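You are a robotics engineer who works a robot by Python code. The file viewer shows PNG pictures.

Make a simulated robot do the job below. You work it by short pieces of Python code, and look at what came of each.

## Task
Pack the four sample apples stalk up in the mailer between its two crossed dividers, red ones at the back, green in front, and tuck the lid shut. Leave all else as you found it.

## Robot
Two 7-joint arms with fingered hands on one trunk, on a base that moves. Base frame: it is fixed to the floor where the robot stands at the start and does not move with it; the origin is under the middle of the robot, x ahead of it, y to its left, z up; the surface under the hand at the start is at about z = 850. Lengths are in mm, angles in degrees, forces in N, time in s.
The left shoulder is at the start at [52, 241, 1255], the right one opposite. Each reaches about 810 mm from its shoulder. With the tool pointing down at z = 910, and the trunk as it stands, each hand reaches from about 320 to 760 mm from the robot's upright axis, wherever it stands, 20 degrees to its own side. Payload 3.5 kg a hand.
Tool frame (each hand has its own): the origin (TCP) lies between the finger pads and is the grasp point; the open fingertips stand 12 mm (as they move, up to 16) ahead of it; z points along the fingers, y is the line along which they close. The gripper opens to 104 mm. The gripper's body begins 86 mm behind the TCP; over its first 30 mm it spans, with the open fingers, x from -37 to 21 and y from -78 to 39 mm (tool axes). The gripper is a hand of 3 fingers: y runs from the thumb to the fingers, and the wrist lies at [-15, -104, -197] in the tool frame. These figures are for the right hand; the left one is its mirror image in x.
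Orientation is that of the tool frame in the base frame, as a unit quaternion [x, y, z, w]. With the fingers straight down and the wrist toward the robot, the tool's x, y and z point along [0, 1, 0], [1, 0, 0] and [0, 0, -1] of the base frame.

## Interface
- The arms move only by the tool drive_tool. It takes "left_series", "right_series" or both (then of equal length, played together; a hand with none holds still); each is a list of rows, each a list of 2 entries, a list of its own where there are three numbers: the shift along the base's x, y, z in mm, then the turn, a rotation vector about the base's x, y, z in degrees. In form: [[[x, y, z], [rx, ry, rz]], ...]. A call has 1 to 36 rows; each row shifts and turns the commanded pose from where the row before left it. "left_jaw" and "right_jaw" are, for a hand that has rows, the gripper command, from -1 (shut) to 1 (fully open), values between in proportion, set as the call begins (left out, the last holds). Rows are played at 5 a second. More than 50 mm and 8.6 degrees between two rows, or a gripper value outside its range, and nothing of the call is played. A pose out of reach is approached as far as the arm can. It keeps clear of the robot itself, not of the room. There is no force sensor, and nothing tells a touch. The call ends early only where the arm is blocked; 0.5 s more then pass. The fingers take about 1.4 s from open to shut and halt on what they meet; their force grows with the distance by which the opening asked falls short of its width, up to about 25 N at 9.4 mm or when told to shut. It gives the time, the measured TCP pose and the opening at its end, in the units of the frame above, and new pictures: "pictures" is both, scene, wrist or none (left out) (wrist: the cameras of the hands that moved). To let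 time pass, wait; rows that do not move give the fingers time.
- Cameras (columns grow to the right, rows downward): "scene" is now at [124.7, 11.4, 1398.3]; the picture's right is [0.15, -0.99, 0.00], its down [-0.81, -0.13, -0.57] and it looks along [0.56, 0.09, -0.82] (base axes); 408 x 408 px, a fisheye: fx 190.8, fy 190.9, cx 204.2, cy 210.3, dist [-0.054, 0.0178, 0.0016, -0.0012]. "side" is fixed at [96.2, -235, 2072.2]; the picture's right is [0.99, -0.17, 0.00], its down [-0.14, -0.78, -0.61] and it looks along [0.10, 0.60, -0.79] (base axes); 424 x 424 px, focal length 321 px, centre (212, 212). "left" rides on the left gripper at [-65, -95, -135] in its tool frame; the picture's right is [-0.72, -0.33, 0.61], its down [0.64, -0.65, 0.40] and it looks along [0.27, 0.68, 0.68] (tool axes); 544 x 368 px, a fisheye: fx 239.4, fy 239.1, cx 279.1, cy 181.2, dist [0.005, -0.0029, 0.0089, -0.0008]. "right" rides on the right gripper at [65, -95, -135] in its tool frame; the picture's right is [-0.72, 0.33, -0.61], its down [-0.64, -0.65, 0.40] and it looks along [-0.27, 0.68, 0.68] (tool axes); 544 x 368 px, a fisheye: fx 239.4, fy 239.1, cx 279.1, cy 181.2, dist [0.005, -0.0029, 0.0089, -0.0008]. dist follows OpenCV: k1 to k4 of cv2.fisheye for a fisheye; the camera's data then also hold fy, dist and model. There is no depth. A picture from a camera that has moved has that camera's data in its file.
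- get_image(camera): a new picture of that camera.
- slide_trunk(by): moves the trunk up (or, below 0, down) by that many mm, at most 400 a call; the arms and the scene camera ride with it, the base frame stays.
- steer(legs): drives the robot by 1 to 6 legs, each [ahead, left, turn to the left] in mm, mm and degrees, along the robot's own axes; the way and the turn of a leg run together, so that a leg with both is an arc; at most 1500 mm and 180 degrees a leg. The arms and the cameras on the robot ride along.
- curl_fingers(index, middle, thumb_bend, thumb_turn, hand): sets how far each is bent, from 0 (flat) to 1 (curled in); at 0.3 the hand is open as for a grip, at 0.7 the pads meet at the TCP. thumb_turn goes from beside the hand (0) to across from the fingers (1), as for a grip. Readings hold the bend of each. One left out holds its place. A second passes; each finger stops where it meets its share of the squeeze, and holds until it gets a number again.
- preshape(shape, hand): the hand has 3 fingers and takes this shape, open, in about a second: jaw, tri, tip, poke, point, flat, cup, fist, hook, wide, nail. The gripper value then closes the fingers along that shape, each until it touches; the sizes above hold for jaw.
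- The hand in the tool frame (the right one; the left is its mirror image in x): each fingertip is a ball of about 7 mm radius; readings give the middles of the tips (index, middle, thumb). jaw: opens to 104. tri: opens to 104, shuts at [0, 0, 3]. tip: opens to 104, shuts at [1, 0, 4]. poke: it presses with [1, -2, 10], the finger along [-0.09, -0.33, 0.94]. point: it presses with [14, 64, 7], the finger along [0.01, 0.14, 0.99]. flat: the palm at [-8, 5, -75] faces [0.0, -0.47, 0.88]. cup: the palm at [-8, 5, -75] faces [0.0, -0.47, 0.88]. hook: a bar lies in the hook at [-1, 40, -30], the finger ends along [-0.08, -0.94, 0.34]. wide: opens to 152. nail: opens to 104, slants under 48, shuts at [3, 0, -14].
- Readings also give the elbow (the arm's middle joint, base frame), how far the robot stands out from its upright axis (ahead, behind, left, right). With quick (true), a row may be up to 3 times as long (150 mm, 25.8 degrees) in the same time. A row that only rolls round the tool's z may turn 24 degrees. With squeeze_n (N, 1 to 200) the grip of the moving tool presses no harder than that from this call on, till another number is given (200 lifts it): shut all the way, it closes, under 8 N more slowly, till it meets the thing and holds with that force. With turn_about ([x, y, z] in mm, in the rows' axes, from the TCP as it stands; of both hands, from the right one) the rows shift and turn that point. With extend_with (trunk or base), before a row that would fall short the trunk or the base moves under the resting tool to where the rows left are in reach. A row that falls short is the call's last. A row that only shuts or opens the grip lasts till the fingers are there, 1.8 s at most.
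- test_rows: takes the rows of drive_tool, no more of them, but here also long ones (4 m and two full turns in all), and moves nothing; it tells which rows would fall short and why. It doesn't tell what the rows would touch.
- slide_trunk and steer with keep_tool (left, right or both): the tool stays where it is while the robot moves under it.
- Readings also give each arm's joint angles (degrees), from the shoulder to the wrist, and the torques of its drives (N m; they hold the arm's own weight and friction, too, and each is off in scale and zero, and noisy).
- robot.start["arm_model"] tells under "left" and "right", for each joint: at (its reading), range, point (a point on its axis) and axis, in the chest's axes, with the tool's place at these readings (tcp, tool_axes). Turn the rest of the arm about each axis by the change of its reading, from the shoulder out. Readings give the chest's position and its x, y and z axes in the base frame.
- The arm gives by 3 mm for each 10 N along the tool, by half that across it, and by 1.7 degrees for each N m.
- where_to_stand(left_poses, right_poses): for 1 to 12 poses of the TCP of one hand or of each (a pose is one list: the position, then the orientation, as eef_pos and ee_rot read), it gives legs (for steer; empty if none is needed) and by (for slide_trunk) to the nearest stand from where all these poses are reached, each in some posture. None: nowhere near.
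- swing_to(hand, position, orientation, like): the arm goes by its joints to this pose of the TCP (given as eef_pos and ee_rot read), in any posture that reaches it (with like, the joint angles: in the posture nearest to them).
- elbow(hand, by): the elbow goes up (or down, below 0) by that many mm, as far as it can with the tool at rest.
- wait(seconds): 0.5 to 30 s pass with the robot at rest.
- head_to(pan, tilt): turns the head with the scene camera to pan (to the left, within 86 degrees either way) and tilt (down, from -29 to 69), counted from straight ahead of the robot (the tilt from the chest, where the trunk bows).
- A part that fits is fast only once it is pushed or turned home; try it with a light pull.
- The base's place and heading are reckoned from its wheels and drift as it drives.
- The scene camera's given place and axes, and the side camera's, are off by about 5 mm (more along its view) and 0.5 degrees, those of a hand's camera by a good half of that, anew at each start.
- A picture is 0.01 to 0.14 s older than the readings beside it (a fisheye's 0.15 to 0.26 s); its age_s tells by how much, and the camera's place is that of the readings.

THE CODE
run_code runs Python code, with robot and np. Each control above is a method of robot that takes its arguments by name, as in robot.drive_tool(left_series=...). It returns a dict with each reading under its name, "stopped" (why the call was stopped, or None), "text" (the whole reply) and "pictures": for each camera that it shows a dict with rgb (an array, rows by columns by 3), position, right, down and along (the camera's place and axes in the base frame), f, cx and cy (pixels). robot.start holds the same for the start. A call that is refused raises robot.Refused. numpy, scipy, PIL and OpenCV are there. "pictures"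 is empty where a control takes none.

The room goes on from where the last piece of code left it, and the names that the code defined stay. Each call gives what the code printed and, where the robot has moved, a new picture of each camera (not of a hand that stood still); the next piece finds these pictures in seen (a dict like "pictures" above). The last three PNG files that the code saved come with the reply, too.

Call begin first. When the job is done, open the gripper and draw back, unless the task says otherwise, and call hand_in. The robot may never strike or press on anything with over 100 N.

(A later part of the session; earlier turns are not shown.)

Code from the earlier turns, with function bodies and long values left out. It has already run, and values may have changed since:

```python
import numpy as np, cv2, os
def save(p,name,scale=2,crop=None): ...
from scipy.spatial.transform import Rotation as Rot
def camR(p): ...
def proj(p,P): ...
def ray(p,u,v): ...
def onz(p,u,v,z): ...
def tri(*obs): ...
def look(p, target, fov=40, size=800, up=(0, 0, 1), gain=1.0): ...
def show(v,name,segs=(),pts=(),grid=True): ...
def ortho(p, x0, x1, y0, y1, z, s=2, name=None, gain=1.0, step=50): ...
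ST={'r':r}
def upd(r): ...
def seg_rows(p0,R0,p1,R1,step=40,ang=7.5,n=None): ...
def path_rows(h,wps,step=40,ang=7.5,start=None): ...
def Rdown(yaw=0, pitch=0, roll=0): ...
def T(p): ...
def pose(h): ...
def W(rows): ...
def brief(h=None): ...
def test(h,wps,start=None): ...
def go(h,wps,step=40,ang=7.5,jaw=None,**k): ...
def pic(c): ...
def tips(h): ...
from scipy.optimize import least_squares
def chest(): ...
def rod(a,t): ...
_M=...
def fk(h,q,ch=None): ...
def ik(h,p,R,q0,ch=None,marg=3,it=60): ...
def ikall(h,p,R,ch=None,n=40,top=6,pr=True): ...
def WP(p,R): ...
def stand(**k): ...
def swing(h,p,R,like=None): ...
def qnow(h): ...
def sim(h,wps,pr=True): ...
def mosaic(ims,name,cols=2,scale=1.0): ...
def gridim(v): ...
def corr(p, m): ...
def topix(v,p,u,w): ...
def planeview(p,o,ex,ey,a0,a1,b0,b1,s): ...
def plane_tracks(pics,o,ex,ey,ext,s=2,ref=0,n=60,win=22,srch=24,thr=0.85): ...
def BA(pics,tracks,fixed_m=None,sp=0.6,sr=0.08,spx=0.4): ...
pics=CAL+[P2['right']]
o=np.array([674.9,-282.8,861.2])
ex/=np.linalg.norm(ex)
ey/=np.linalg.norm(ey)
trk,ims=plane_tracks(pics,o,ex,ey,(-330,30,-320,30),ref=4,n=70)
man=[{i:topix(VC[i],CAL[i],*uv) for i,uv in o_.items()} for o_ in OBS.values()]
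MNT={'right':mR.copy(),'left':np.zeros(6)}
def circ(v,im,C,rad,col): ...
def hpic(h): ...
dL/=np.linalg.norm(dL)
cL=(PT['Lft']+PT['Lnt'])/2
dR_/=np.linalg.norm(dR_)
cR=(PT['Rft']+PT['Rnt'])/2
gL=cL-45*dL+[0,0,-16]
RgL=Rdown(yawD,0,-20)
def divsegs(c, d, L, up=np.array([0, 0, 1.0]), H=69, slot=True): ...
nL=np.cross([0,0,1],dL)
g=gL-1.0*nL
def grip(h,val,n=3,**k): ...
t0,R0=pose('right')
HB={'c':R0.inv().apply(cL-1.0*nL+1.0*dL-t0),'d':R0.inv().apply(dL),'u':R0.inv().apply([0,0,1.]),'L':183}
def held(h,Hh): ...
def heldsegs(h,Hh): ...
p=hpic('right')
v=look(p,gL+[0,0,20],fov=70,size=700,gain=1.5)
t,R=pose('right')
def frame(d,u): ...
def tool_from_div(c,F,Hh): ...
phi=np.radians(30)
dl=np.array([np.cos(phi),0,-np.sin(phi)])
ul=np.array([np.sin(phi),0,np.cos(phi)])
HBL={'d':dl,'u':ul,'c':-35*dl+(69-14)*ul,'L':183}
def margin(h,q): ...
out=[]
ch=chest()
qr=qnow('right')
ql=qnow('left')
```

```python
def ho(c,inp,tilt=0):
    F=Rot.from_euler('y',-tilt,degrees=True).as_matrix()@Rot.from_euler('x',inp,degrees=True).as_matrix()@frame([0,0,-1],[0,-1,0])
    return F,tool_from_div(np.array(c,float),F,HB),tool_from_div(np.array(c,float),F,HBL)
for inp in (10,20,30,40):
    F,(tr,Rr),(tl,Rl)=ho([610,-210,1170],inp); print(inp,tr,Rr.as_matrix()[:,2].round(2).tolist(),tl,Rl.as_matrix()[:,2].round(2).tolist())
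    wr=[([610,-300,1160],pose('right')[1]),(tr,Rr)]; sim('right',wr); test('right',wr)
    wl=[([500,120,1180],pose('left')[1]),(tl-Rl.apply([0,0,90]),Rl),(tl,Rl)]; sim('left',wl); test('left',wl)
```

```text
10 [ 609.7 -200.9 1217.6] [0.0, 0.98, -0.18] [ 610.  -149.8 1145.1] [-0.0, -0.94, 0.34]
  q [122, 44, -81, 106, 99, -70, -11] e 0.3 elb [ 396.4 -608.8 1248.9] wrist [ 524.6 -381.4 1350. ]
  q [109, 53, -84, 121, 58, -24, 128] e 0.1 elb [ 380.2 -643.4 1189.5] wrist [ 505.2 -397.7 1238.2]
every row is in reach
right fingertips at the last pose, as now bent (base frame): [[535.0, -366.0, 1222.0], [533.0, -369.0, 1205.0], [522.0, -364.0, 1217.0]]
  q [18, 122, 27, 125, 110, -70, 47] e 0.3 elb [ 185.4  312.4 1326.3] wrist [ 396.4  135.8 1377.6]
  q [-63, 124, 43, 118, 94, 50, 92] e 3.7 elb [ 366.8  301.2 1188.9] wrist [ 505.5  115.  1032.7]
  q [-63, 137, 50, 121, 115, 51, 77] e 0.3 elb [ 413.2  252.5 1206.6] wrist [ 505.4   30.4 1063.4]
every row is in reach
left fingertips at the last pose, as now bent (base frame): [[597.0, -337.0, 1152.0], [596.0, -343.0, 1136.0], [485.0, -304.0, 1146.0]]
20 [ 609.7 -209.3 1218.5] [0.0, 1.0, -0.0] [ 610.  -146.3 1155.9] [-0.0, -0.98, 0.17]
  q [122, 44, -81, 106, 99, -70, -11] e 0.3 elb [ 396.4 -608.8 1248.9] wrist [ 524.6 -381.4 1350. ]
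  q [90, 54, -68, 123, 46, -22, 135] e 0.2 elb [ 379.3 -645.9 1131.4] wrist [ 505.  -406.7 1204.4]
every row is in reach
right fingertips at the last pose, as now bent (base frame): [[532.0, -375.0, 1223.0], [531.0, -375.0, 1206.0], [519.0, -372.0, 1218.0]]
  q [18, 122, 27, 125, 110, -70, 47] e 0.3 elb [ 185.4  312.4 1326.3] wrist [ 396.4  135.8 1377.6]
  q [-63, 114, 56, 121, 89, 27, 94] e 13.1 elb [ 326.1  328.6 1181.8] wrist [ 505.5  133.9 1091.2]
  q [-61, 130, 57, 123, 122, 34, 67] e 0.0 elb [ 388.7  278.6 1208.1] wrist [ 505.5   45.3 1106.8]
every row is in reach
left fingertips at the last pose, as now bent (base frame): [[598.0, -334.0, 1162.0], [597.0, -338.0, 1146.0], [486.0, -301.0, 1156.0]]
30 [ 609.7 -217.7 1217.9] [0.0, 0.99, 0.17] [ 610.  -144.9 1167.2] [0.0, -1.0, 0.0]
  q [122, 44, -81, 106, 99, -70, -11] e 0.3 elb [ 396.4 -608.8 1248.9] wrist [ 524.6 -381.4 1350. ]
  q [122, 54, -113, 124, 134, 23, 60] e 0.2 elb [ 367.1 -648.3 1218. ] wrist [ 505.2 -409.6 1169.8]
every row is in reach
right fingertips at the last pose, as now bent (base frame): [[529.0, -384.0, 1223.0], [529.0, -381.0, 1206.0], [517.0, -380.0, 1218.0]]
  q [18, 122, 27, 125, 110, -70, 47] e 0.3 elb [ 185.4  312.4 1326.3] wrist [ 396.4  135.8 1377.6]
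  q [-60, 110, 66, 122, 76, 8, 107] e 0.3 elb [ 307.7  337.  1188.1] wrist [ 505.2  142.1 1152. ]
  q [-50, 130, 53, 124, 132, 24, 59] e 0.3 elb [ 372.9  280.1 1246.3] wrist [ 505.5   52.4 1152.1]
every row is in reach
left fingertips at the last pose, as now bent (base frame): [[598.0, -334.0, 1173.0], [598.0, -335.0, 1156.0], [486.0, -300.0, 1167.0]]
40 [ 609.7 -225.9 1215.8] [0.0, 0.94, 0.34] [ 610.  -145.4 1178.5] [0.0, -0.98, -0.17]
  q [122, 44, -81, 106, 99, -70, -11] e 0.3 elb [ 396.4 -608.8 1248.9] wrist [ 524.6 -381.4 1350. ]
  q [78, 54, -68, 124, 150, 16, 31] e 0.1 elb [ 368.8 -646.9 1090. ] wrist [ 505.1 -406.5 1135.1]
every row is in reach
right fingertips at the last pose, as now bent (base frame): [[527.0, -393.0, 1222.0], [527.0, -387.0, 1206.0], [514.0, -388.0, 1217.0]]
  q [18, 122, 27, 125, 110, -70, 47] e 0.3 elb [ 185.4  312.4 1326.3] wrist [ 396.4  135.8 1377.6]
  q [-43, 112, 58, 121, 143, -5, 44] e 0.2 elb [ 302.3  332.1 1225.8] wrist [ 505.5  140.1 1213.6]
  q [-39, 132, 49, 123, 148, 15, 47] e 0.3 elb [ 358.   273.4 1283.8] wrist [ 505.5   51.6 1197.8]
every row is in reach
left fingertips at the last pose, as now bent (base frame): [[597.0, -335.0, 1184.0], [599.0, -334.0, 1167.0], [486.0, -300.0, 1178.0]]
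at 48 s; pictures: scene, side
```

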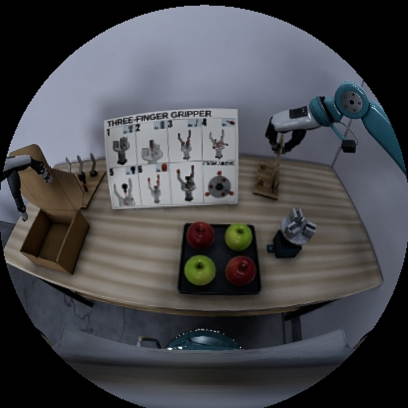

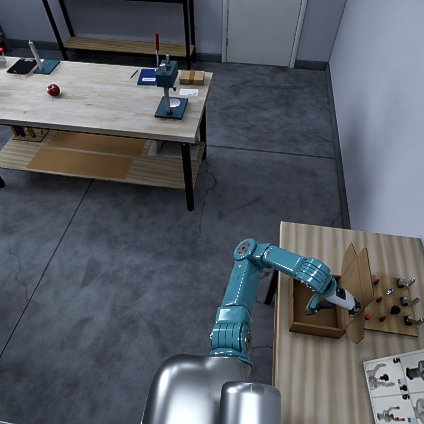

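```python
r=upd(robot.slide_trunk(by=100)); brief()
for inp,z in ((0,1170),(10,1170),(20,1170),(30,1170)):
    F,(tr,Rr),(tl,Rl)=ho([600,-210,z],inp); print(inp,tr,tl)
    wr=[(tr,Rr)]; sim('right',wr); test('right',wr)
    wl=[(tl-Rl.apply([0,0,90]),Rl),(tl,Rl)]; sim('left',wl); test('left',wl)
```

```text
left [ 483.3  200.8 1198.9] y [1.0, -0.003, 0.0] z [0.0, 0.0, -1.0] w 103.5 q [29.9, 88.2, 8.2, 128.2, 86.1, -88.0, 38.0] elb [ 180.9  366.2 1262.1]
right [ 648.2 -362.5 1181.1] y [0.328, 0.945, 0.002] z [0.33, -0.113, -0.937] w 0.0 q [84.1, 43.2, -51.5, 97.3, 82.5, -79.8, -28.5] elb [ 388.2 -608.3 1227.5]
t 49.4 base [  99.1 -177.8] -0.1 chest [ 134.4 -177.4 1258.2]
0 [ 599.7 -192.8 1215.3] [ 600. -155. 1135.]
  q [59, 37, -42, 119, 57, -51, 92] e 0.2 elb [ 368.4 -585.9 1124.3] wrist [ 495.2 -383.1 1269.7]
every row is in reach
right fingertips at the last pose, as now bent (base frame): [[526.0, -355.0, 1220.0], [523.0, -360.0, 1204.0], [513.0, -354.0, 1216.0]]
  q [12, -1, 6, 93, 110, -54, 14] e 0.3 elb [217.6  59.7 960. ] wrist [495.6  86.2 978.4]
  q [13, -6, -4, 100, 99, -43, 21] e 0.3 elb [222.7  26.7 963.3] wrist [ 495.5    8.4 1023.4]
every row is in reach
left fingertips at the last pose, as now bent (base frame): [[584.0, -338.0, 1143.0], [583.0, -348.0, 1128.0], [472.0, -306.0, 1137.0]]
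10 [ 599.7 -200.9 1217.6] [ 600.  -149.8 1145.1]
  q [52, 39, -39, 119, 58, -40, 93] e 0.2 elb [ 347.4 -593.3 1103.1] wrist [ 495.2 -397.7 1238.1]
every row is in reach
right fingertips at the last pose, as now bent (base frame): [[523.0, -363.0, 1224.0], [521.0, -366.0, 1207.0], [510.0, -361.0, 1219.0]]
  q [13, 10, 1, 102, 104, -48, 25] e 0.3 elb [223.7 113.9 965.7] wrist [ 495.4  115.  1032.8]
  q [16, 4, -10, 107, 89, -38, 35] e 0.0 elb [238.3  81.5 965.7] wrist [ 495.6   30.4 1063.5]
every row is in reach
left fingertips at the last pose, as now bent (base frame): [[586.0, -335.0, 1153.0], [585.0, -341.0, 1137.0], [473.0, -302.0, 1147.0]]
20 [ 599.7 -209.3 1218.5] [ 600.  -146.3 1155.9]
  q [45, 39, -37, 119, 59, -29, 93] e 0.2 elb [ 328.  -596.2 1084.3] wrist [ 495.2 -406.6 1204.5]
every row is in reach
right fingertips at the last pose, as now bent (base frame): [[521.0, -372.0, 1225.0], [520.0, -372.0, 1208.0], [508.0, -369.0, 1220.0]]
  q [17, 23, -5, 109, 98, -42, 37] e 0.2 elb [238.7 179.1 989.4] wrist [ 495.4  133.9 1091.3]
  q [21, 17, -16, 112, 77, -35, 52] e 0.0 elb [262.9 140.8 984.2] wrist [ 495.5   45.3 1106.8]
every row is in reach
left fingertips at the last pose, as now bent (base frame): [[586.0, -332.0, 1163.0], [586.0, -336.0, 1147.0], [474.0, -298.0, 1157.0]]
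30 [ 599.7 -217.7 1217.9] [ 600.  -144.9 1167.2]
  q [41, 40, -39, 117, 61, -16, 93] e 0.2 elb [ 313.4 -599.7 1074.1] wrist [ 495.2 -409.6 1169.8]
every row is in reach
right fingertips at the last pose, as now bent (base frame): [[518.0, -381.0, 1225.0], [518.0, -378.0, 1208.0], [505.0, -377.0, 1220.0]]
  q [-63, 122, 41, 114, 86, 32, 92] e 20.7 elb [ 326.8  308.5 1301.4] wrist [ 495.5  142.3 1152.1]
  q [-63, 140, 40, 116, 114, 41, 72] e 0.0 elb [ 388.1  243.8 1325.7] wrist [ 495.5   52.3 1152.1]
every row is in reach
left fingertips at the last pose, as now bent (base frame): [[586.0, -332.0, 1174.0], [587.0, -333.0, 1157.0], [475.0, -297.0, 1168.0]]
at 49 s; pictures: scene, right, left, side
```

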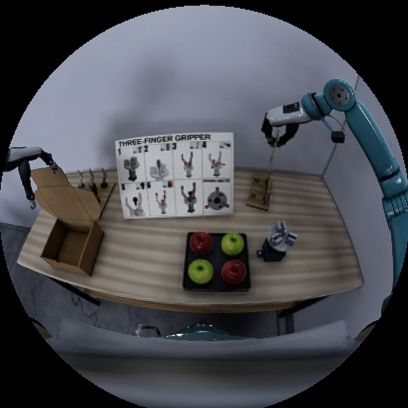

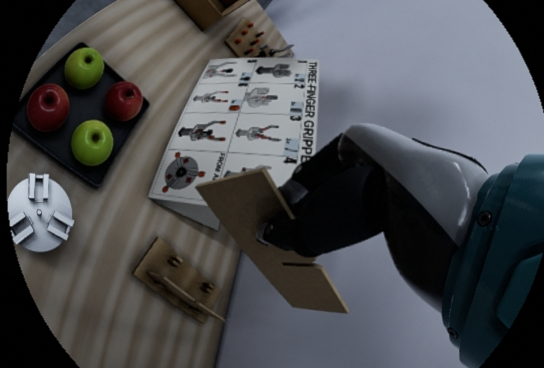

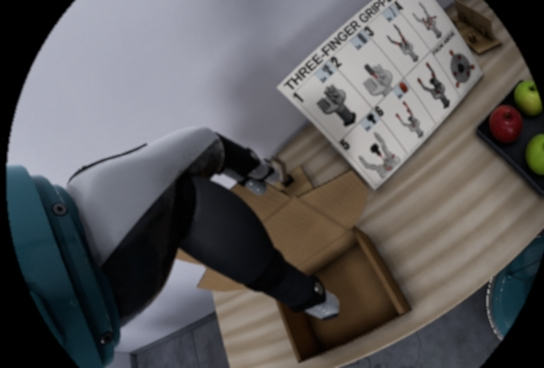

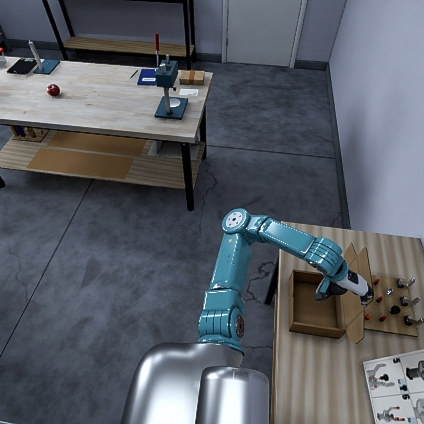

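```python
viewsL=[([450,200,1100],Rdown(20)),([440,400,1070],Rdown(10)),([430,330,1050],Rdown(35)),([460,170,1060],Rdown(55)),([540,60,1060],Rdown(25)),([580,40,1070],Rdown(0,10)),([560,30,1120],Rdown(-20,10,-20))]
sim('left',viewsL); test('left',viewsL)
```

```text
q [14, 61, 19, 141, 58, -112, 51] e 14.5 elb [ 203.7  330.8 1123.4] wrist [ 363.9  189.4 1304.1]
  q [-5, 51, 55, 110, 60, -98, -5] e 5.6 elb [ 142.7  310.8 1082.5] wrist [ 334.6  396.7 1267.3]
  q [-6, 44, 45, 133, 39, -107, 29] e 0.0 elb [ 135.1  286.  1052.3] wrist [ 335.8  282.4 1247.2]
  q [90, 73, -83, 141, 60, -112, 117] e 11.9 elb [ 272.7  342.1 1249. ] wrist [ 401.8   94.  1259.9]
  q [90, 55, -84, 133, 52, -100, 98] e 6.9 elb [ 350.   294.5 1241.7] wrist [ 438.9   29.6 1257.2]
  q [89, 60, -86, 132, 42, -78, 76] e 0.3 elb [ 328.9  310.6 1240.6] wrist [ 442.9   55.1 1246.1]
  q [91, 75, -80, 126, 78, -47, 46] e 0.0 elb [ 262.3  346.4 1253.1] wrist [ 456.6  146.8 1280.3]
left hand would fall short: row 1, 4 (row 1: joint 4 at its end (1 is at the shoulder); short by 11.0 mm and 2.0 degrees; another posture of the arm reaches the last pose; with extend_with the robot looks for a place from which the rows are in reach)
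left fingertips at the last pose, as now bent (base frame): [[588.0, -170.0, 1130.0], [599.0, -158.0, 1123.0], [495.0, -102.0, 1109.0]]
at 49 s; pictures: scene, side
```

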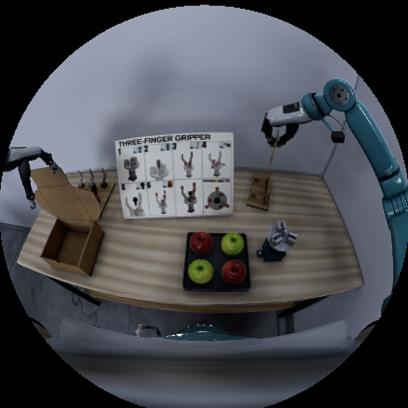

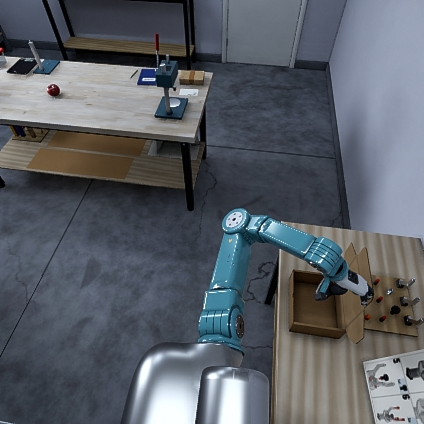

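```python
viewsL=[([460,340,1120],Rdown(10,5)),([460,450,1060],Rdown(5,5)),([470,330,1050],Rdown(35,8)),([500,190,1080],Rdown(40,12)),([590,50,1070],Rdown(20,15)),([600,40,1070],Rdown(-5,20)),([590,0,1120],Rdown(-20,15,-25))]
sim('left',viewsL); test('left',viewsL)
```

```text
q [6, 50, 49, 122, 58, -106, 6] e 0.2 elb [ 177.   308.3 1079.9] wrist [ 338.   333.8 1307.4]
  q [3, 50, 54, 96, 60, -93, -23] e 0.0 elb [ 167.1  309.1 1080.1] wrist [ 338.   454.4 1247.4]
  q [2, 37, 38, 133, 27, -102, 24] e 0.0 elb [ 165.1  257.8 1024.6] wrist [ 354.2  267.3 1230.8]
  q [48, 70, -38, 141, 37, -112, 87] e 13.6 elb [ 254.7  339.8 1183.9] wrist [ 399.   111.3 1256.9]
  q [61, 46, -57, 131, 22, -107, 77] e 10.2 elb [ 353.4  261.4 1142. ] wrist [ 442.    12.2 1233.5]
  q [57, 59, -55, 133, 27, -75, 63] e 0.0 elb [ 303.9  308.8 1160.5] wrist [ 436.3   69.4 1219.6]
  q [60, 64, -47, 123, 68, -52, 48] e 0.0 elb [ 290.   324.6 1184.8] wrist [ 475.5  129.7 1261.8]
left hand would fall short: row 4 (row 4: joint 4, 6 at its end (1 is at the shoulder); short by 24.0 mm and 1.0 degrees; another posture of the arm reaches the last pose; with extend_with the robot looks for a place from which the rows are in reach)
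left fingertips at the last pose, as now bent (base frame): [[609.0, -205.0, 1134.0], [619.0, -194.0, 1127.0], [515.0, -143.0, 1105.0]]
at 49 s; pictures: scene, side
```

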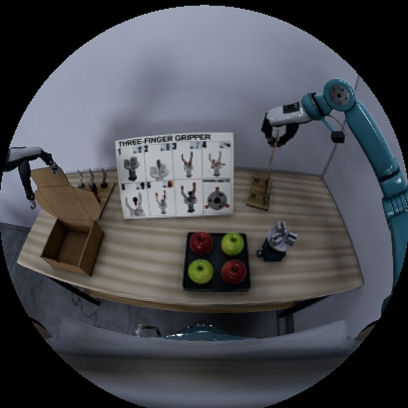

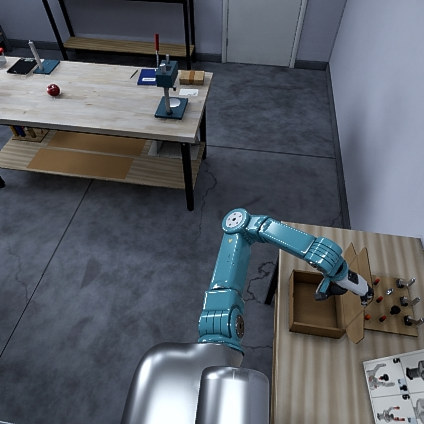

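```python
viewsL=[([460,340,1120],Rdown(10,5)),([460,450,1060],Rdown(5,5)),([470,330,1050],Rdown(35,8)),([490,180,1060],Rdown(10,12)),([520,50,1070],Rdown(0,15)),([600,40,1070],Rdown(-5,20)),([590,0,1120],Rdown(-20,15,-25))]
t=test('left',viewsL)
CALL=[hpic('left')]
if 'every row' in t['text']:
    for w in viewsL:
        go('left',[w]); upd(robot.wait(seconds=0.5)); CALL.append(hpic('left'))
brief('left'); mosaic(CALL,'a.png',cols=3)
```

```text
left hand would fall short: row 4, 5, 6 (row 4: joint 4 at its end (1 is at the shoulder); short by 40.0 mm and 6.0 degrees; another posture of the arm reaches the last pose; with extend_with the robot looks for a place from which the rows are in reach)
left fingertips at the last pose, as now bent (base frame): [[609.0, -205.0, 1134.0], [619.0, -194.0, 1127.0], [514.0, -143.0, 1105.0]]
left [ 483.3  200.8 1198.9] y [1.0, -0.003, 0.0] z [0.0, 0.0, -1.0] w 103.5 q [29.9, 88.2, 8.2, 128.2, 86.1, -88.0, 38.0] elb [ 180.9  366.2 1262.1]
t 49.4 base [  99.1 -177.8] -0.1 chest [ 134.4 -177.4 1258.2]
at 49 s; pictures: scene, side, a.png
```

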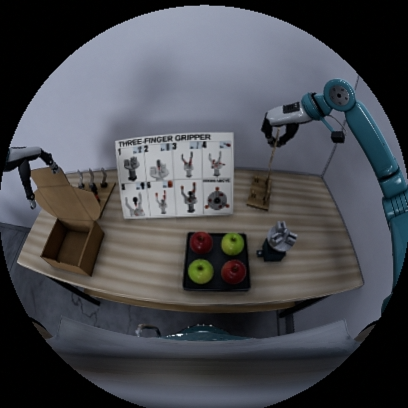

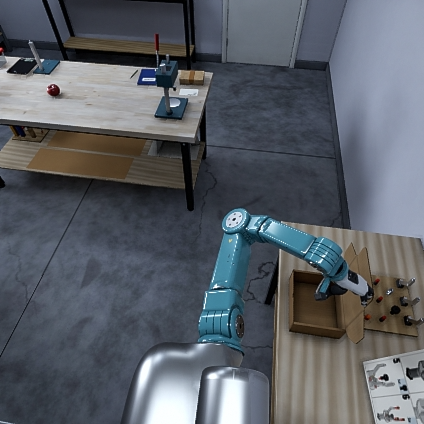

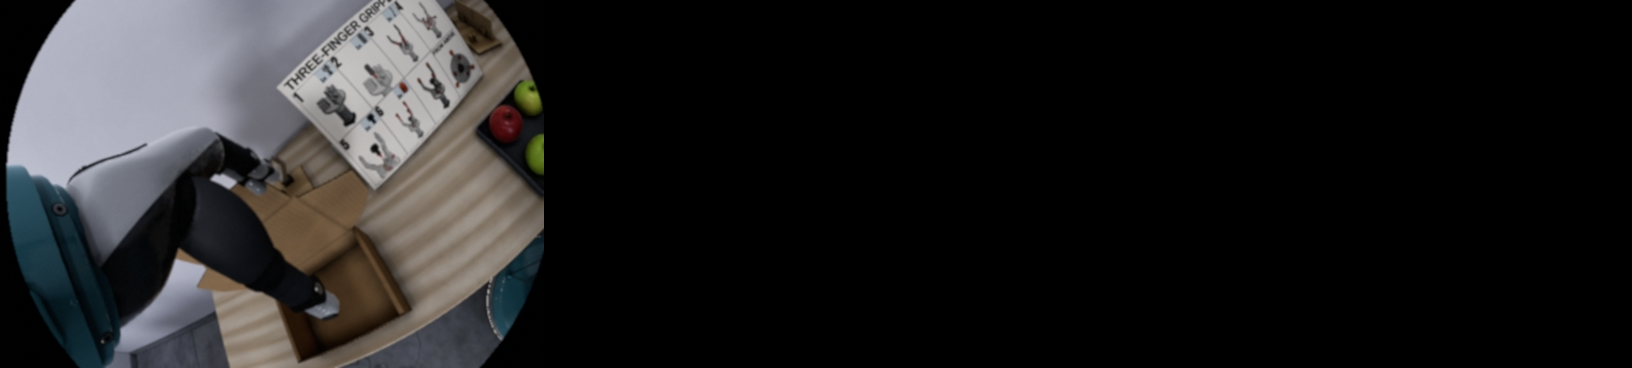

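```python
viewsL=[([460,340,1120],Rdown(10,5)),([460,450,1060],Rdown(5,5)),([470,350,1050],Rdown(35,8)),([500,260,1190],Rdown(10,0)),([590,80,1170],Rdown(0,0)),([630,40,1080],Rdown(10,12)),([620,0,1120],Rdown(-20,15,-25))]
sim('left',viewsL); t=test('left',viewsL)
if 'every row' in t['text']:
    for w in viewsL:
        go('left',[w]); upd(robot.wait(seconds=0.5)); CALL.append(hpic('left'))
    brief('left'); mosaic(CALL,'a.png',cols=3)
```

```text
q [6, 50, 49, 122, 58, -106, 6] e 0.2 elb [ 177.   308.3 1079.9] wrist [ 338.   333.8 1307.4]
  q [3, 50, 54, 96, 60, -93, -23] e 0.0 elb [ 167.1  309.1 1080.1] wrist [ 338.   454.4 1247.4]
  q [2, 37, 40, 129, 28, -100, 21] e 0.0 elb [ 163.9  261.  1027.3] wrist [ 354.2  287.3 1230.8]
  q [36, 66, 15, 121, 67, -112, 30] e 0.0 elb [ 240.3  340.3 1169.1] wrist [ 394.5  256.7 1387.2]
  q [67, 43, -29, 118, 53, -112, 43] e 0.0 elb [ 370.6  257.9 1170.8] wrist [ 485.5   95.1 1367.2]
  q [55, 39, -42, 122, 24, -100, 57] e 0.0 elb [ 357.8  236.9 1113.4] wrist [ 486.4   30.  1251.2]
  q [46, 46, -23, 116, 63, -70, 35] e 0.0 elb [ 318.7  270.3 1108. ] wrist [ 505.5  129.7 1261.8]
every row is in reach
left fingertips at the last pose, as now bent (base frame): [[638.0, -214.0, 1134.0], [648.0, -202.0, 1127.0], [543.0, -151.0, 1105.0]]
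err [-0.1  1.8  1.1]
err [-0.1 -1.5 -1.4]
left [ 618.6    0.2 1120.7] y [0.946, -0.224, 0.235] z [0.105, -0.473, -0.875] w 103.5 q [-39.6, 126.9, 33.2, 116.0, 67.2, -10.4, 74.3] elb [ 306.7  290.  1374.9]
t 63.4 base [  99.  -177.9] -0.1 chest [ 133.2 -176.5 1257.4]
at 63 s; pictures: scene, left, side, a.png
```

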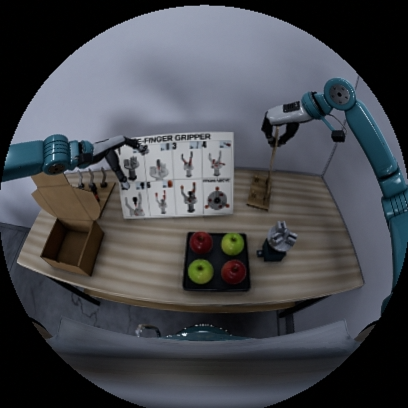

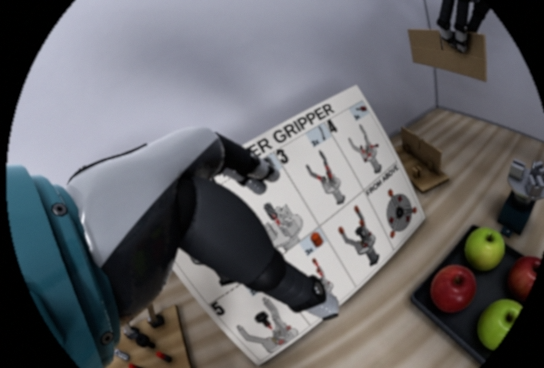

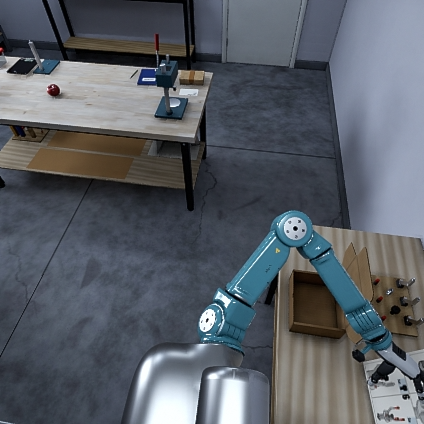

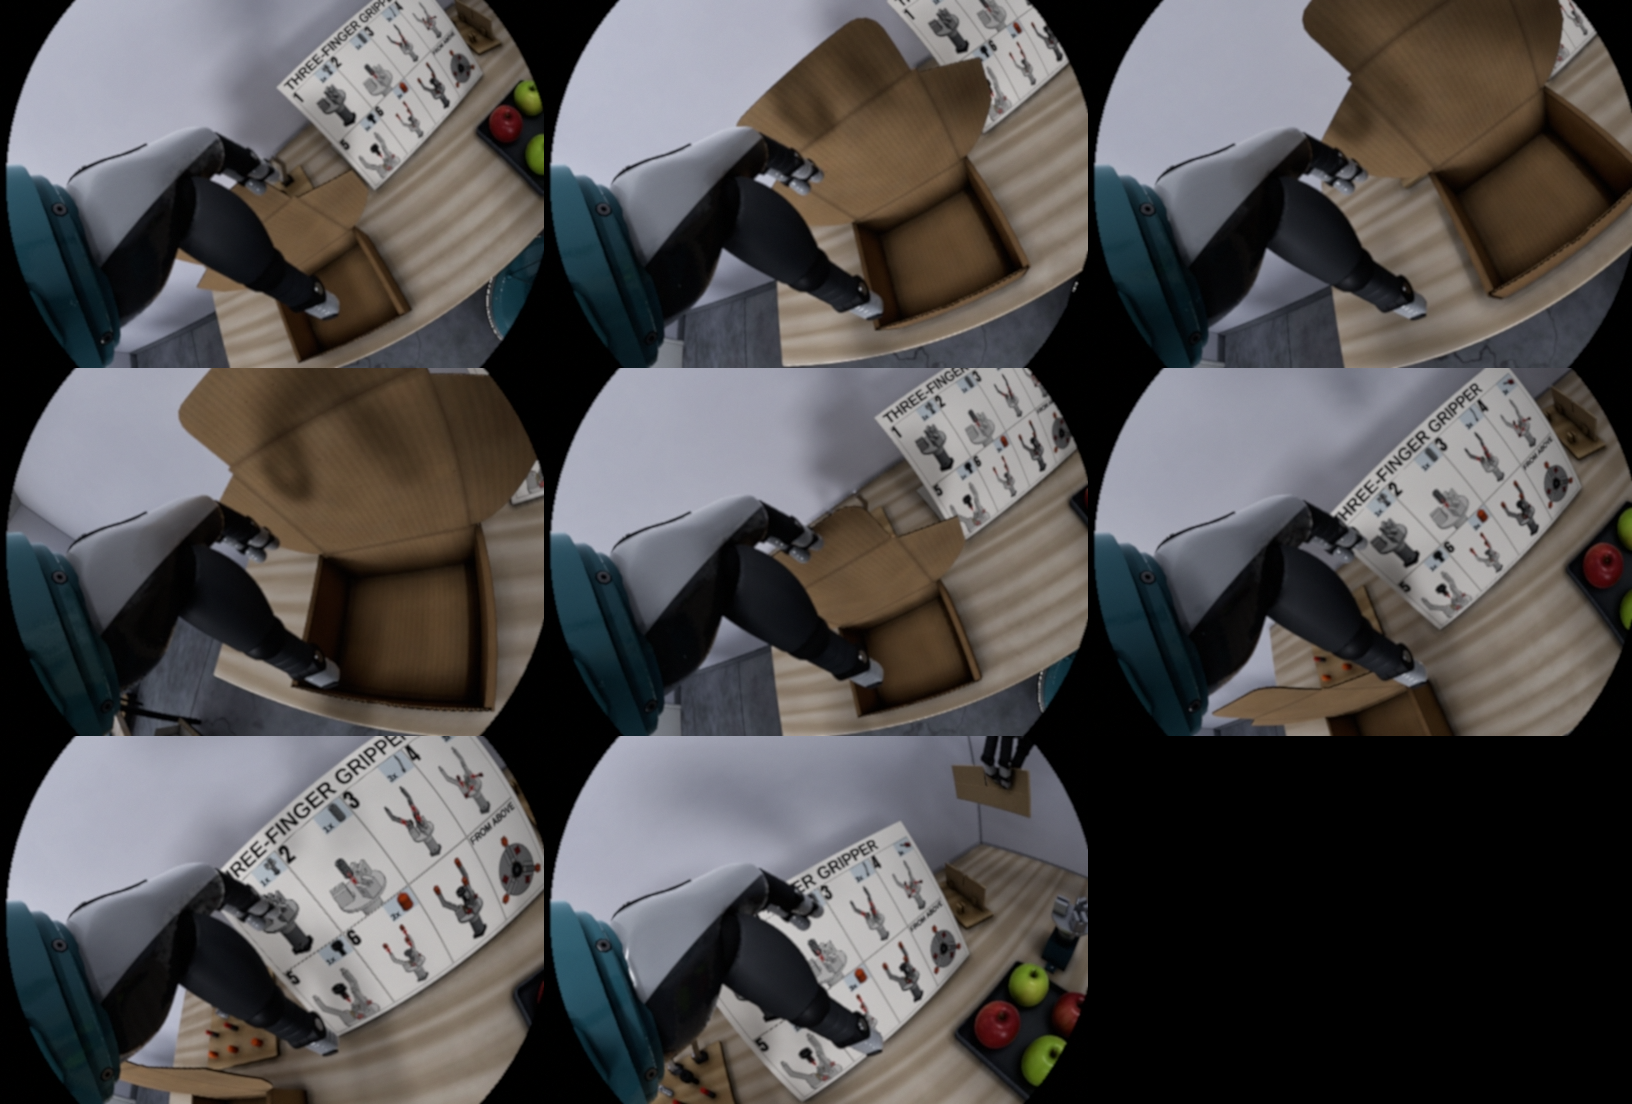

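```python
def BA2(pics,grp,tracks,extra=None,sp=0.7,sr=0.08,spx=0.4):
    X0=np.array([tri(*[(pics[i],*uv) for i,uv in t.items()])[0] for t in tracks]); n=len(pics); G=max(grp)+1
    idx=[[j for j,t in enumerate(tracks) if i in t] for i in range(n)]; uv=[np.array([tracks[j][i] for j in idx[i]]).reshape(-1,2) for i in range(n)]
    def f(x):
        m=x[:6*G].reshape(G,6); d=x[6*G:6*G+6*n].reshape(n,6); X=x[6*G+6*n:].reshape(-1,3); res=[m[:,:3].ravel()/3,m[:,3:].ravel()/0.3]
        for i in range(n):
            res+=[d[i,:3]/sp,d[i,3:]/sr]
            if idx[i]: res.append(((proj(corr(pics[i],m[grp[i]]+d[i]),X[idx[i]])-uv[i])/spx).ravel())
        if extra: res.append(extra(m))
        return np.concatenate(res)
    s=least_squares(f,np.r_[np.zeros(6*G+6*n),X0.ravel()],loss='soft_l1',max_nfev=30)
    cov=np.linalg.inv(s.jac.T@s.jac)
    print('rms',np.sqrt(np.mean(s.fun**2)).round(2),'mount',np.round(s.x[:6*G],2).tolist(),'sd',np.round(np.sqrt(np.diag(cov)[:6*G]),2).tolist())
    return s.x[:6*G].reshape(G,6),s.x[6*G:6*G+6*n].reshape(n,6),s.x[6*G+6*n:].reshape(-1,3)
allp=pics+CALL; grp=[0]*len(pics)+[1]*len(CALL)
trk2,ims=plane_tracks(allp,o,ex,ey,(-470,30,-320,30),ref=len(pics)+5,n=70,thr=0.8)
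print(len(trk2),[sum(i in t for t in trk2) for i in range(len(allp))])
M2,D2,X2=BA2(allp,grp,man+trk2+trk[::2])
p=CALL[-1]; tp=tips('left'); ims=[]
for pp in (p,corr(p,M2[1])):
    for c in (tp[:2].mean(0),tp[2]):
        v=look(pp,c,fov=22,size=500,gain=1.2); im=v['rgb'].copy()
        for t in tp: circ(v,im,t,7,(255,255,0))
        ims.append(im)
mosaic(ims,'a.png')
```

```text
67 [0, 0, 0, 7, 19, 29, 0, 27, 52, 7, 0, 0, 31, 67, 52, 37]
rms 0.34 mount [-1.05, 3.29, 1.56, 0.13, -0.08, -0.28, -0.98, 0.65, 5.38, -0.05, 0.16, 0.11] sd [1.17, 1.08, 1.08, 0.11, 0.14, 0.11, 1.37, 1.42, 1.28, 0.15, 0.16, 0.11]
at 63 s; pictures: a.png
```

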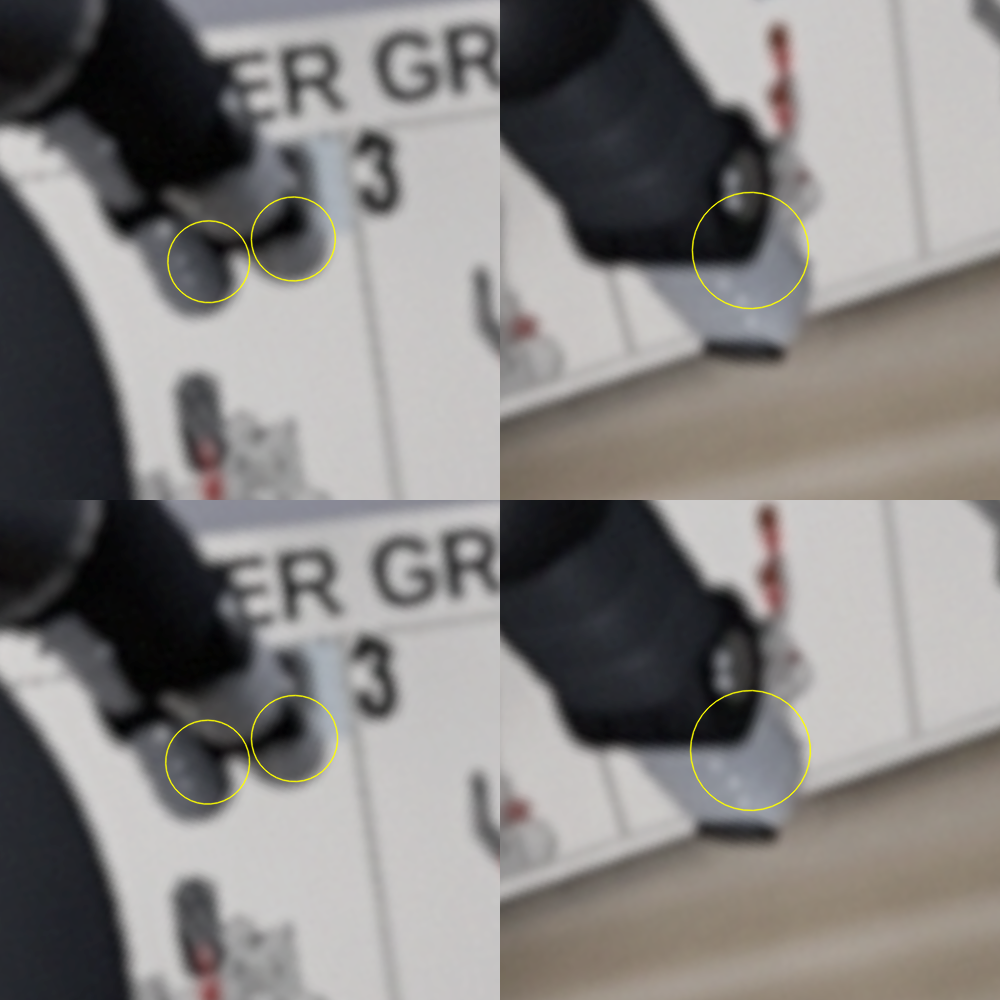

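```python
MNT['right']=M2[0]; MNT['left']=M2[1]
CL=[corr(p,M2[1]+D2[len(pics)+i]) for i,p in enumerate(CALL)]
VB=[look(CL[i],[520,325,960],fov=f_,size=1000,gain=1.4) for i,f_ in ((1,85),(2,90),(3,100))]
for v,n in zip(VB,'abc'): show(v,n+'.png')
```

```text
at 63 s; pictures: a.png, b.png, c.png
```

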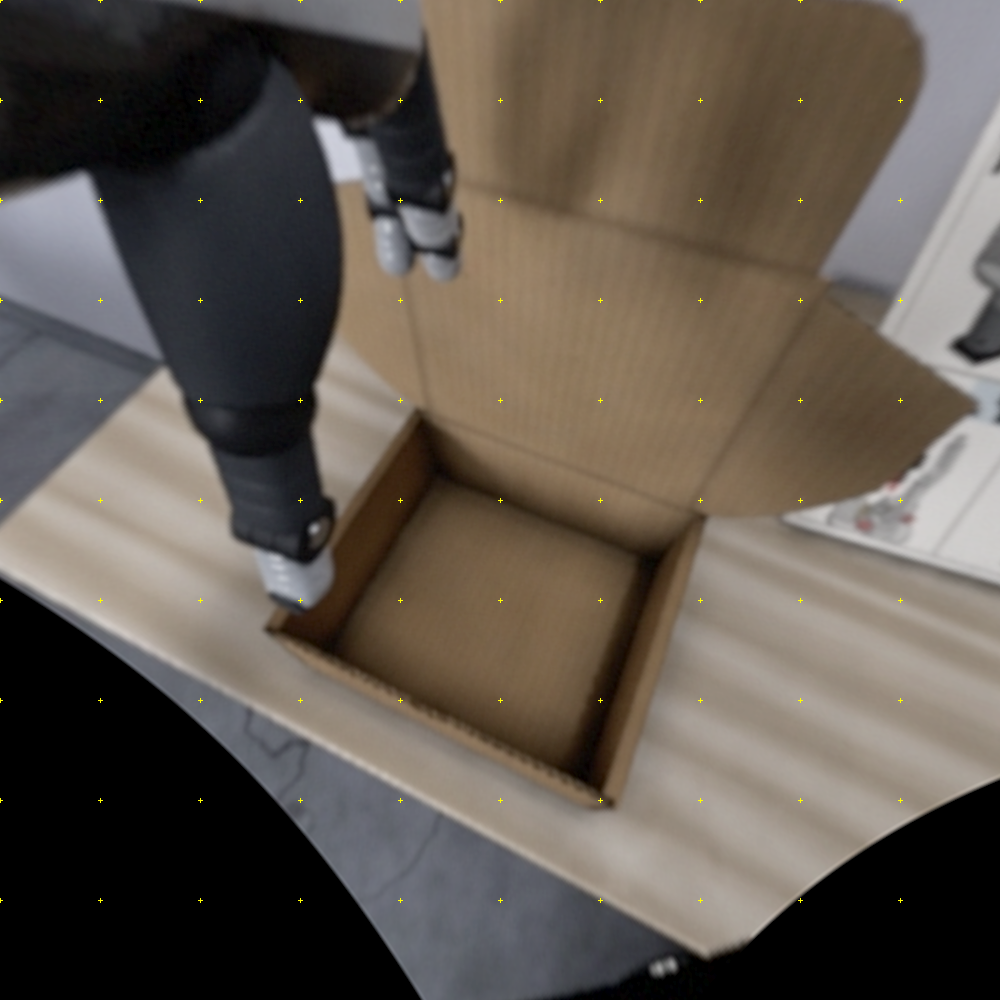

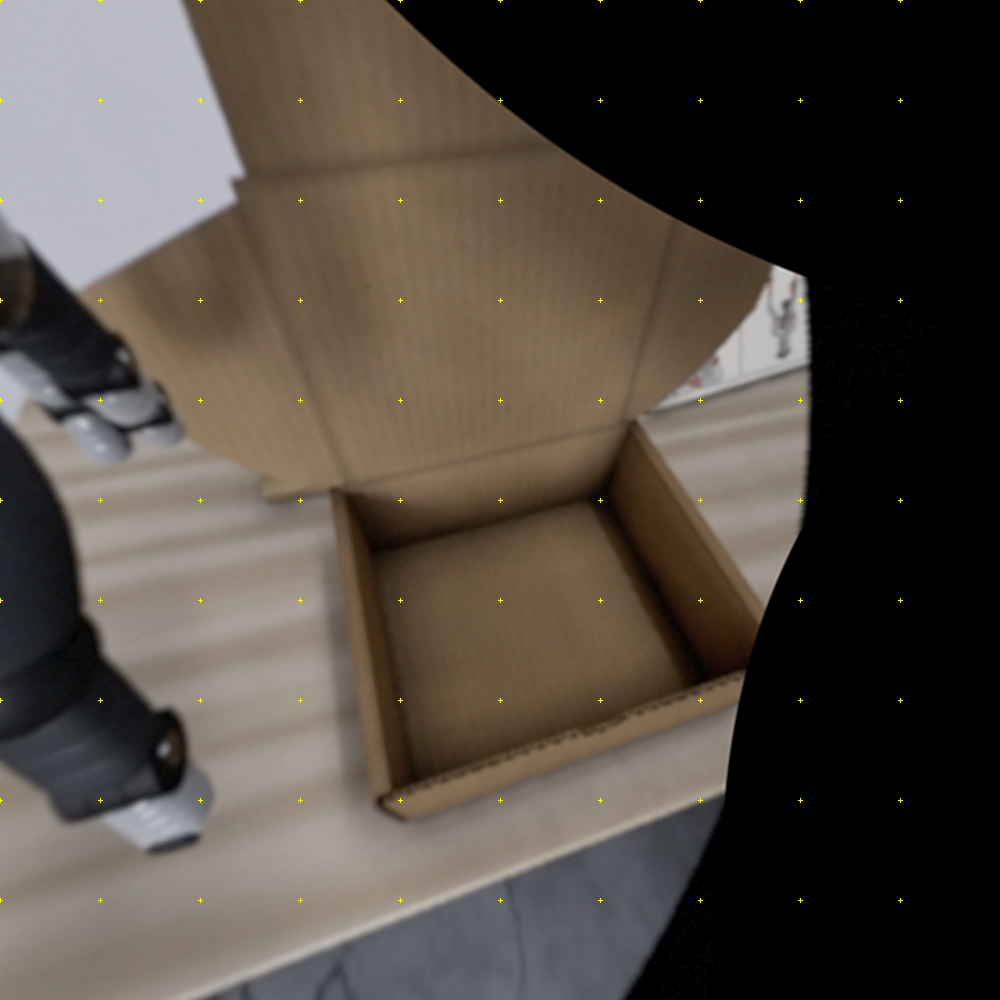

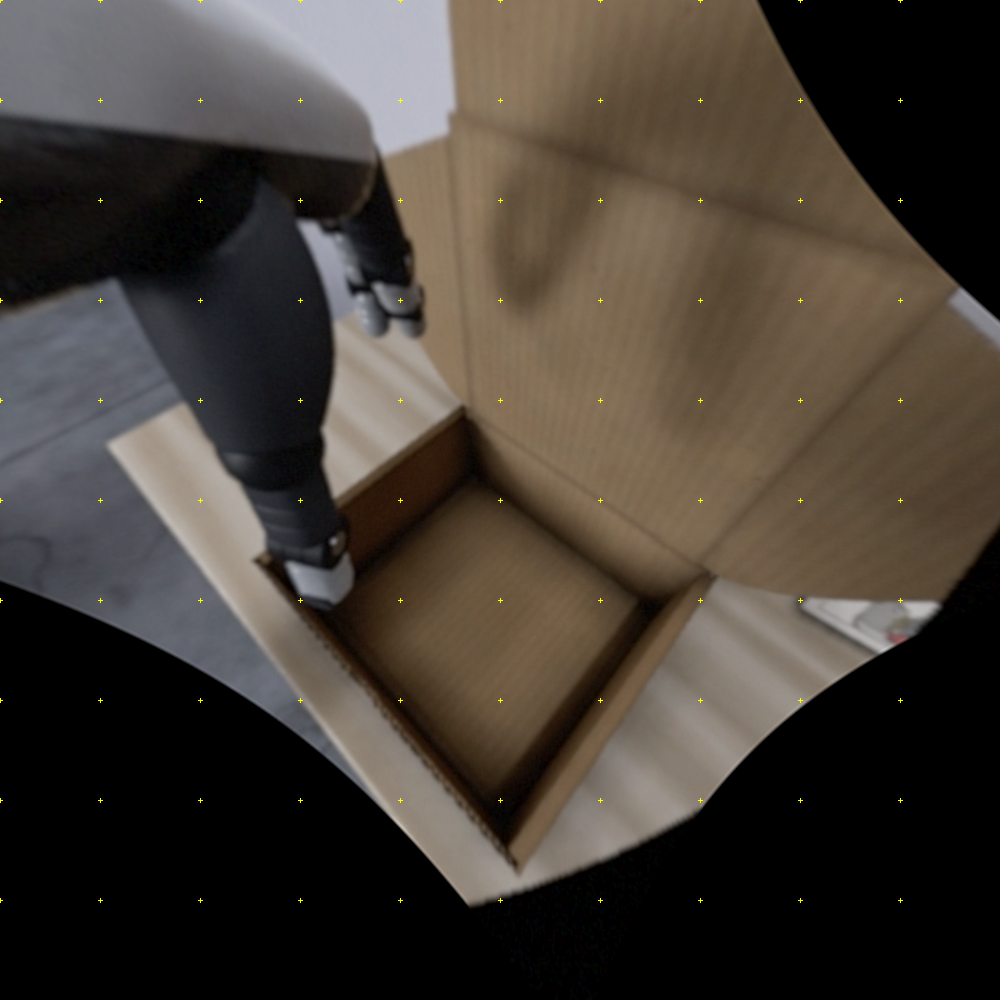

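```python
OB={'FLo':{0:(265,629),1:(375,801),2:(253,560)},'FRo':{0:(615,805),2:(519,872)},'BRo':{0:(707,516),1:(636,421),2:(716,577)},'BLo':{0:(418,409),1:(332,489),2:(461,407)},
'BLi':{0:(429,415),1:(346,489),2:(468,413)},'BRi':{0:(696,511),1:(628,423),2:(702,568)},'floorBL':{0:(438,474),1:(373,551),2:(478,476)},'floorBR':{0:(661,556),1:(606,497),2:(661,604)},
'lidTL':{1:(231,180),2:(450,115)}}
for k,o_ in OB.items():
    X,e=tri(*[(VB[i],*uv) for i,uv in o_.items()]); print(k,X,e)
ims=[ortho(CL[i],380,620,195,455,938,s=3,gain=1.4,name='tmp%d.png'%i,step=20) for i in (1,3,4)]
```

```text
FLo [402.2 422.4 933.4] [0.4, 0.8, 0.4]
FRo [395.9 208.3 927.9] [1.0, 1.0]
BRo [575.9 202.9 932.2] [0.5, 0.8, 0.4]
BLo [580.4 416.  934.3] [0.7, 1.0, 1.1]
BLi [579.7 407.7 932.7] [1.4, 0.7, 1.0]
BRi [573.6 211.6 935.7] [1.1, 1.3, 0.7]
floorBL [582.5 407.4 850.1] [1.8, 1.1, 1.4]
floorBR [578.1 213.4 851.7] [2.2, 6.0, 3.9]
lidTL [ 581.8  406.1 1108.8] [0.5, 0.5]
at 63 s; pictures: tmp1.png, tmp3.png, tmp4.png
```

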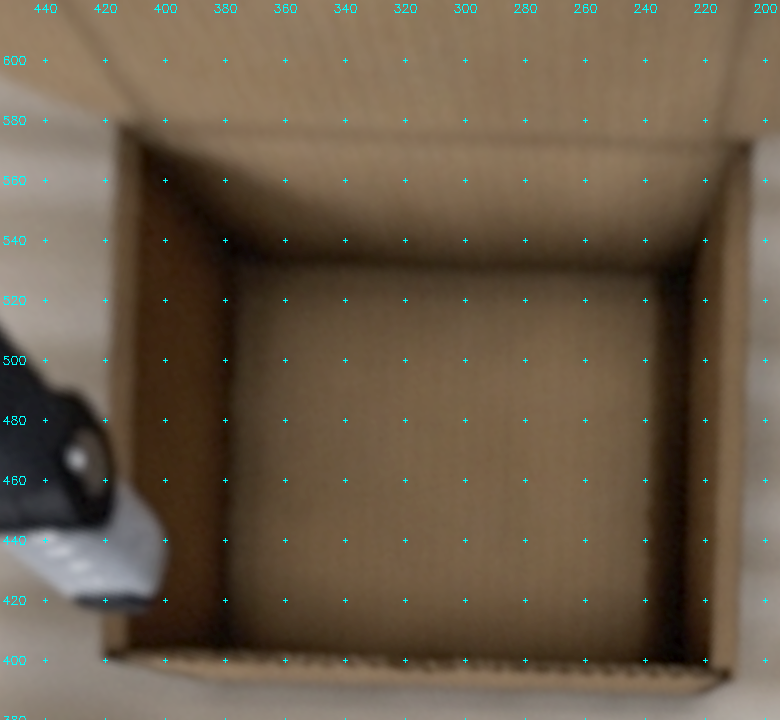

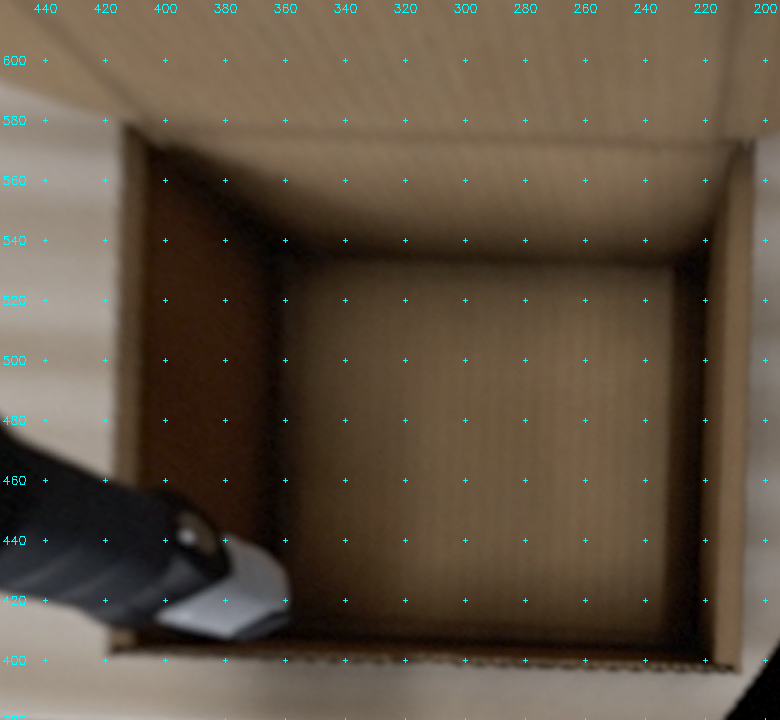

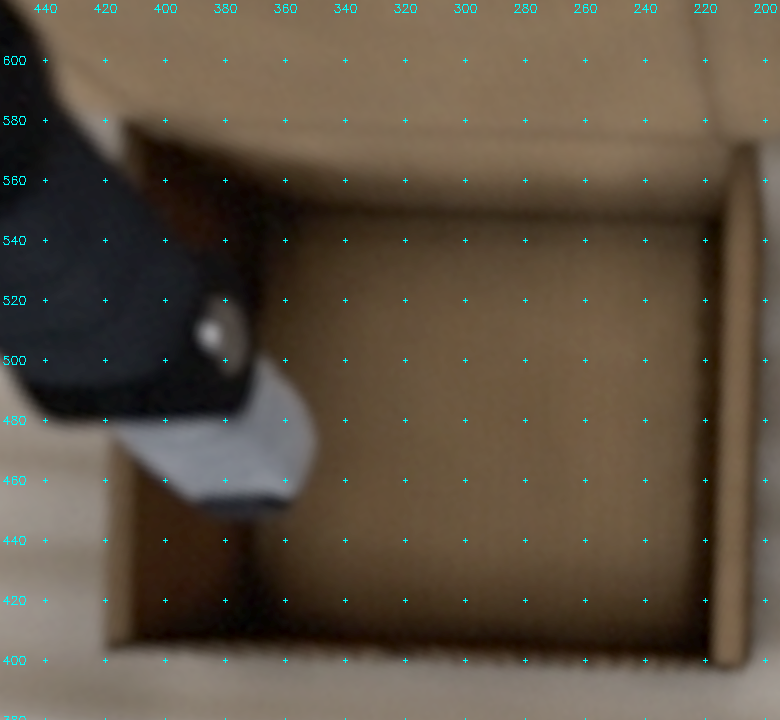

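```python
F,(tr,Rr),(tl,Rl)=ho([600,-220,1190],20)
wl=[([600,0,1170],pose('left')[1]),(tl-Rl.apply([0,0,90]),Rl)]
sim('left',wl+[(tl,Rl)]); t=test('left',wl+[(tl,Rl)])
sim('right',[(tr,Rr)]); t2=test('right',[(tr,Rr)])
ikall('left',tl,Rl)
```

```text
q [-23, 133, 21, 120, 93, -6, 58] e 0.3 elb [ 279.1  276.4 1431.5] wrist [ 484.8  129.5 1311.4]
  q [-63, 134, 29, 111, 96, 55, 92] e 24.1 elb [ 368.8  269.1 1314.4] wrist [ 495.4  124.  1111.3]
  q [-63, 144, 37, 116, 114, 52, 78] e 10.8 elb [ 398.8  226.4 1328.8] wrist [ 492.3   42.1 1140.1]
every row is in reach
left fingertips at the last pose, as now bent (base frame): [[584.0, -341.0, 1182.0], [584.0, -345.0, 1165.0], [472.0, -307.0, 1176.0]]
  q [49, 42, -38, 119, 62, -29, 94] e 0.2 elb [ 331.1 -607.6 1102.2] wrist [ 495.2 -416.7 1224.5]
every row is in reach
right fingertips at the last pose, as now bent (base frame): [[519.0, -381.0, 1245.0], [519.0, -381.0, 1226.0], [505.0, -378.0, 1238.0]]
  margin 30 [35, 34, -38, 114, -114, 15, -101] elbow [ 301.9  218.2 1041. ]
  margin 30 [44, 42, -52, 114, 24, -5, 128] elbow [ 319.8  248.3 1081.7]
  margin 30 [34, 33, -36, 114, 68, -16, 76] elbow [ 299.4  212.8 1035.5]
  margin 30 [64, 49, -77, 114, 114, 15, 49] elbow [ 346.6  271.3 1147.9]
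  margin 30 [22, 7, -11, 114, -111, 44, -125] elbow [267.5  97.1 976.7]
  margin 28 [98, 45, -119, 114, 110, 38, 69] elbow [ 384.5  260.4 1251.1]
at 63 s; pictures: scene, side
```

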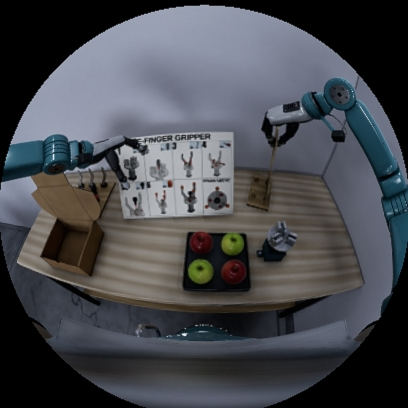

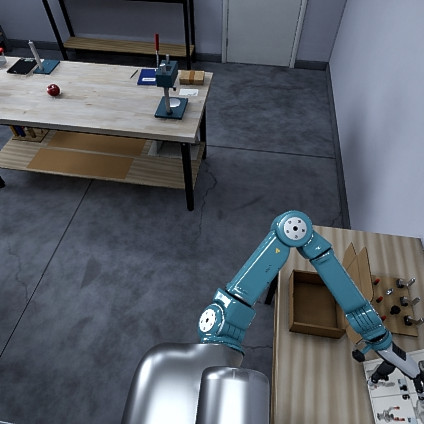

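```python
go('left',[([580,-10,1220],Rdown(-10,0,-50))]); brief('left')
pre=tl-Rl.apply([0,0,90])
q0=qnow('left'); q1,e=ik('left',pre,Rl,[30,35,-20,112,90,-35,50]); print(q1,e)
for s in np.linspace(0,1,9):
    pp,RR,pts,_=fk('left',q0+(q1-q0)*s); print(pp,pts[3],pts[5])
```

```text
err [-0.9  1.6 -0.8]
left [ 579.1   -8.4 1219.2] y [0.984, -0.178, -0.005] z [-0.139, -0.754, -0.642] w 103.5 q [-16.5, 146.4, 4.6, 111.3, 46.2, 30.9, 134.7] elb [ 273.8  228.7 1479.4]
t 64.8 base [  99.1 -177.8] -0.1 chest [ 133.1 -177.8 1256.7]
[ 20.9  32.7 -14.  111.2 100.7 -31.   42.2] 0.21465140699031376
[ 578.7   -9.7 1217.9] [ 274.   227.2 1479.1] [ 505.3  167.3 1333.3]
[ 611.3   53.1 1245. ] [ 241.3  285.  1441.1] [ 486.7  222.  1322.2]
[ 629.3  114.  1248.4] [ 212.8  328.8 1387.1] [ 468.7  262.5 1295.3]
[ 637.3  158.2 1228.1] [ 192.5  355.7 1321.2] [ 455.7  285.5 1257.1]
[ 640.3  172.9 1191.8] [ 183.   364.1 1248.8] [ 450.3  289.  1213.4]
[ 640.9  151.9 1153.5] [ 185.5  353.4 1176.2] [ 453.4  272.7 1170.9]
[ 638.    97.2 1128.6] [ 199.3  324.3 1109.4] [ 464.1  237.6 1136.2]
[ 626.5   18.7 1129.4] [ 222.3  278.7 1054. ] [ 479.5  186.7 1115. ]
[ 599.9  -67.7 1160.4] [ 250.8  219.4 1014.6] [ 495.4  123.9 1111.4]
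at 65 s; pictures: scene, left, side
```

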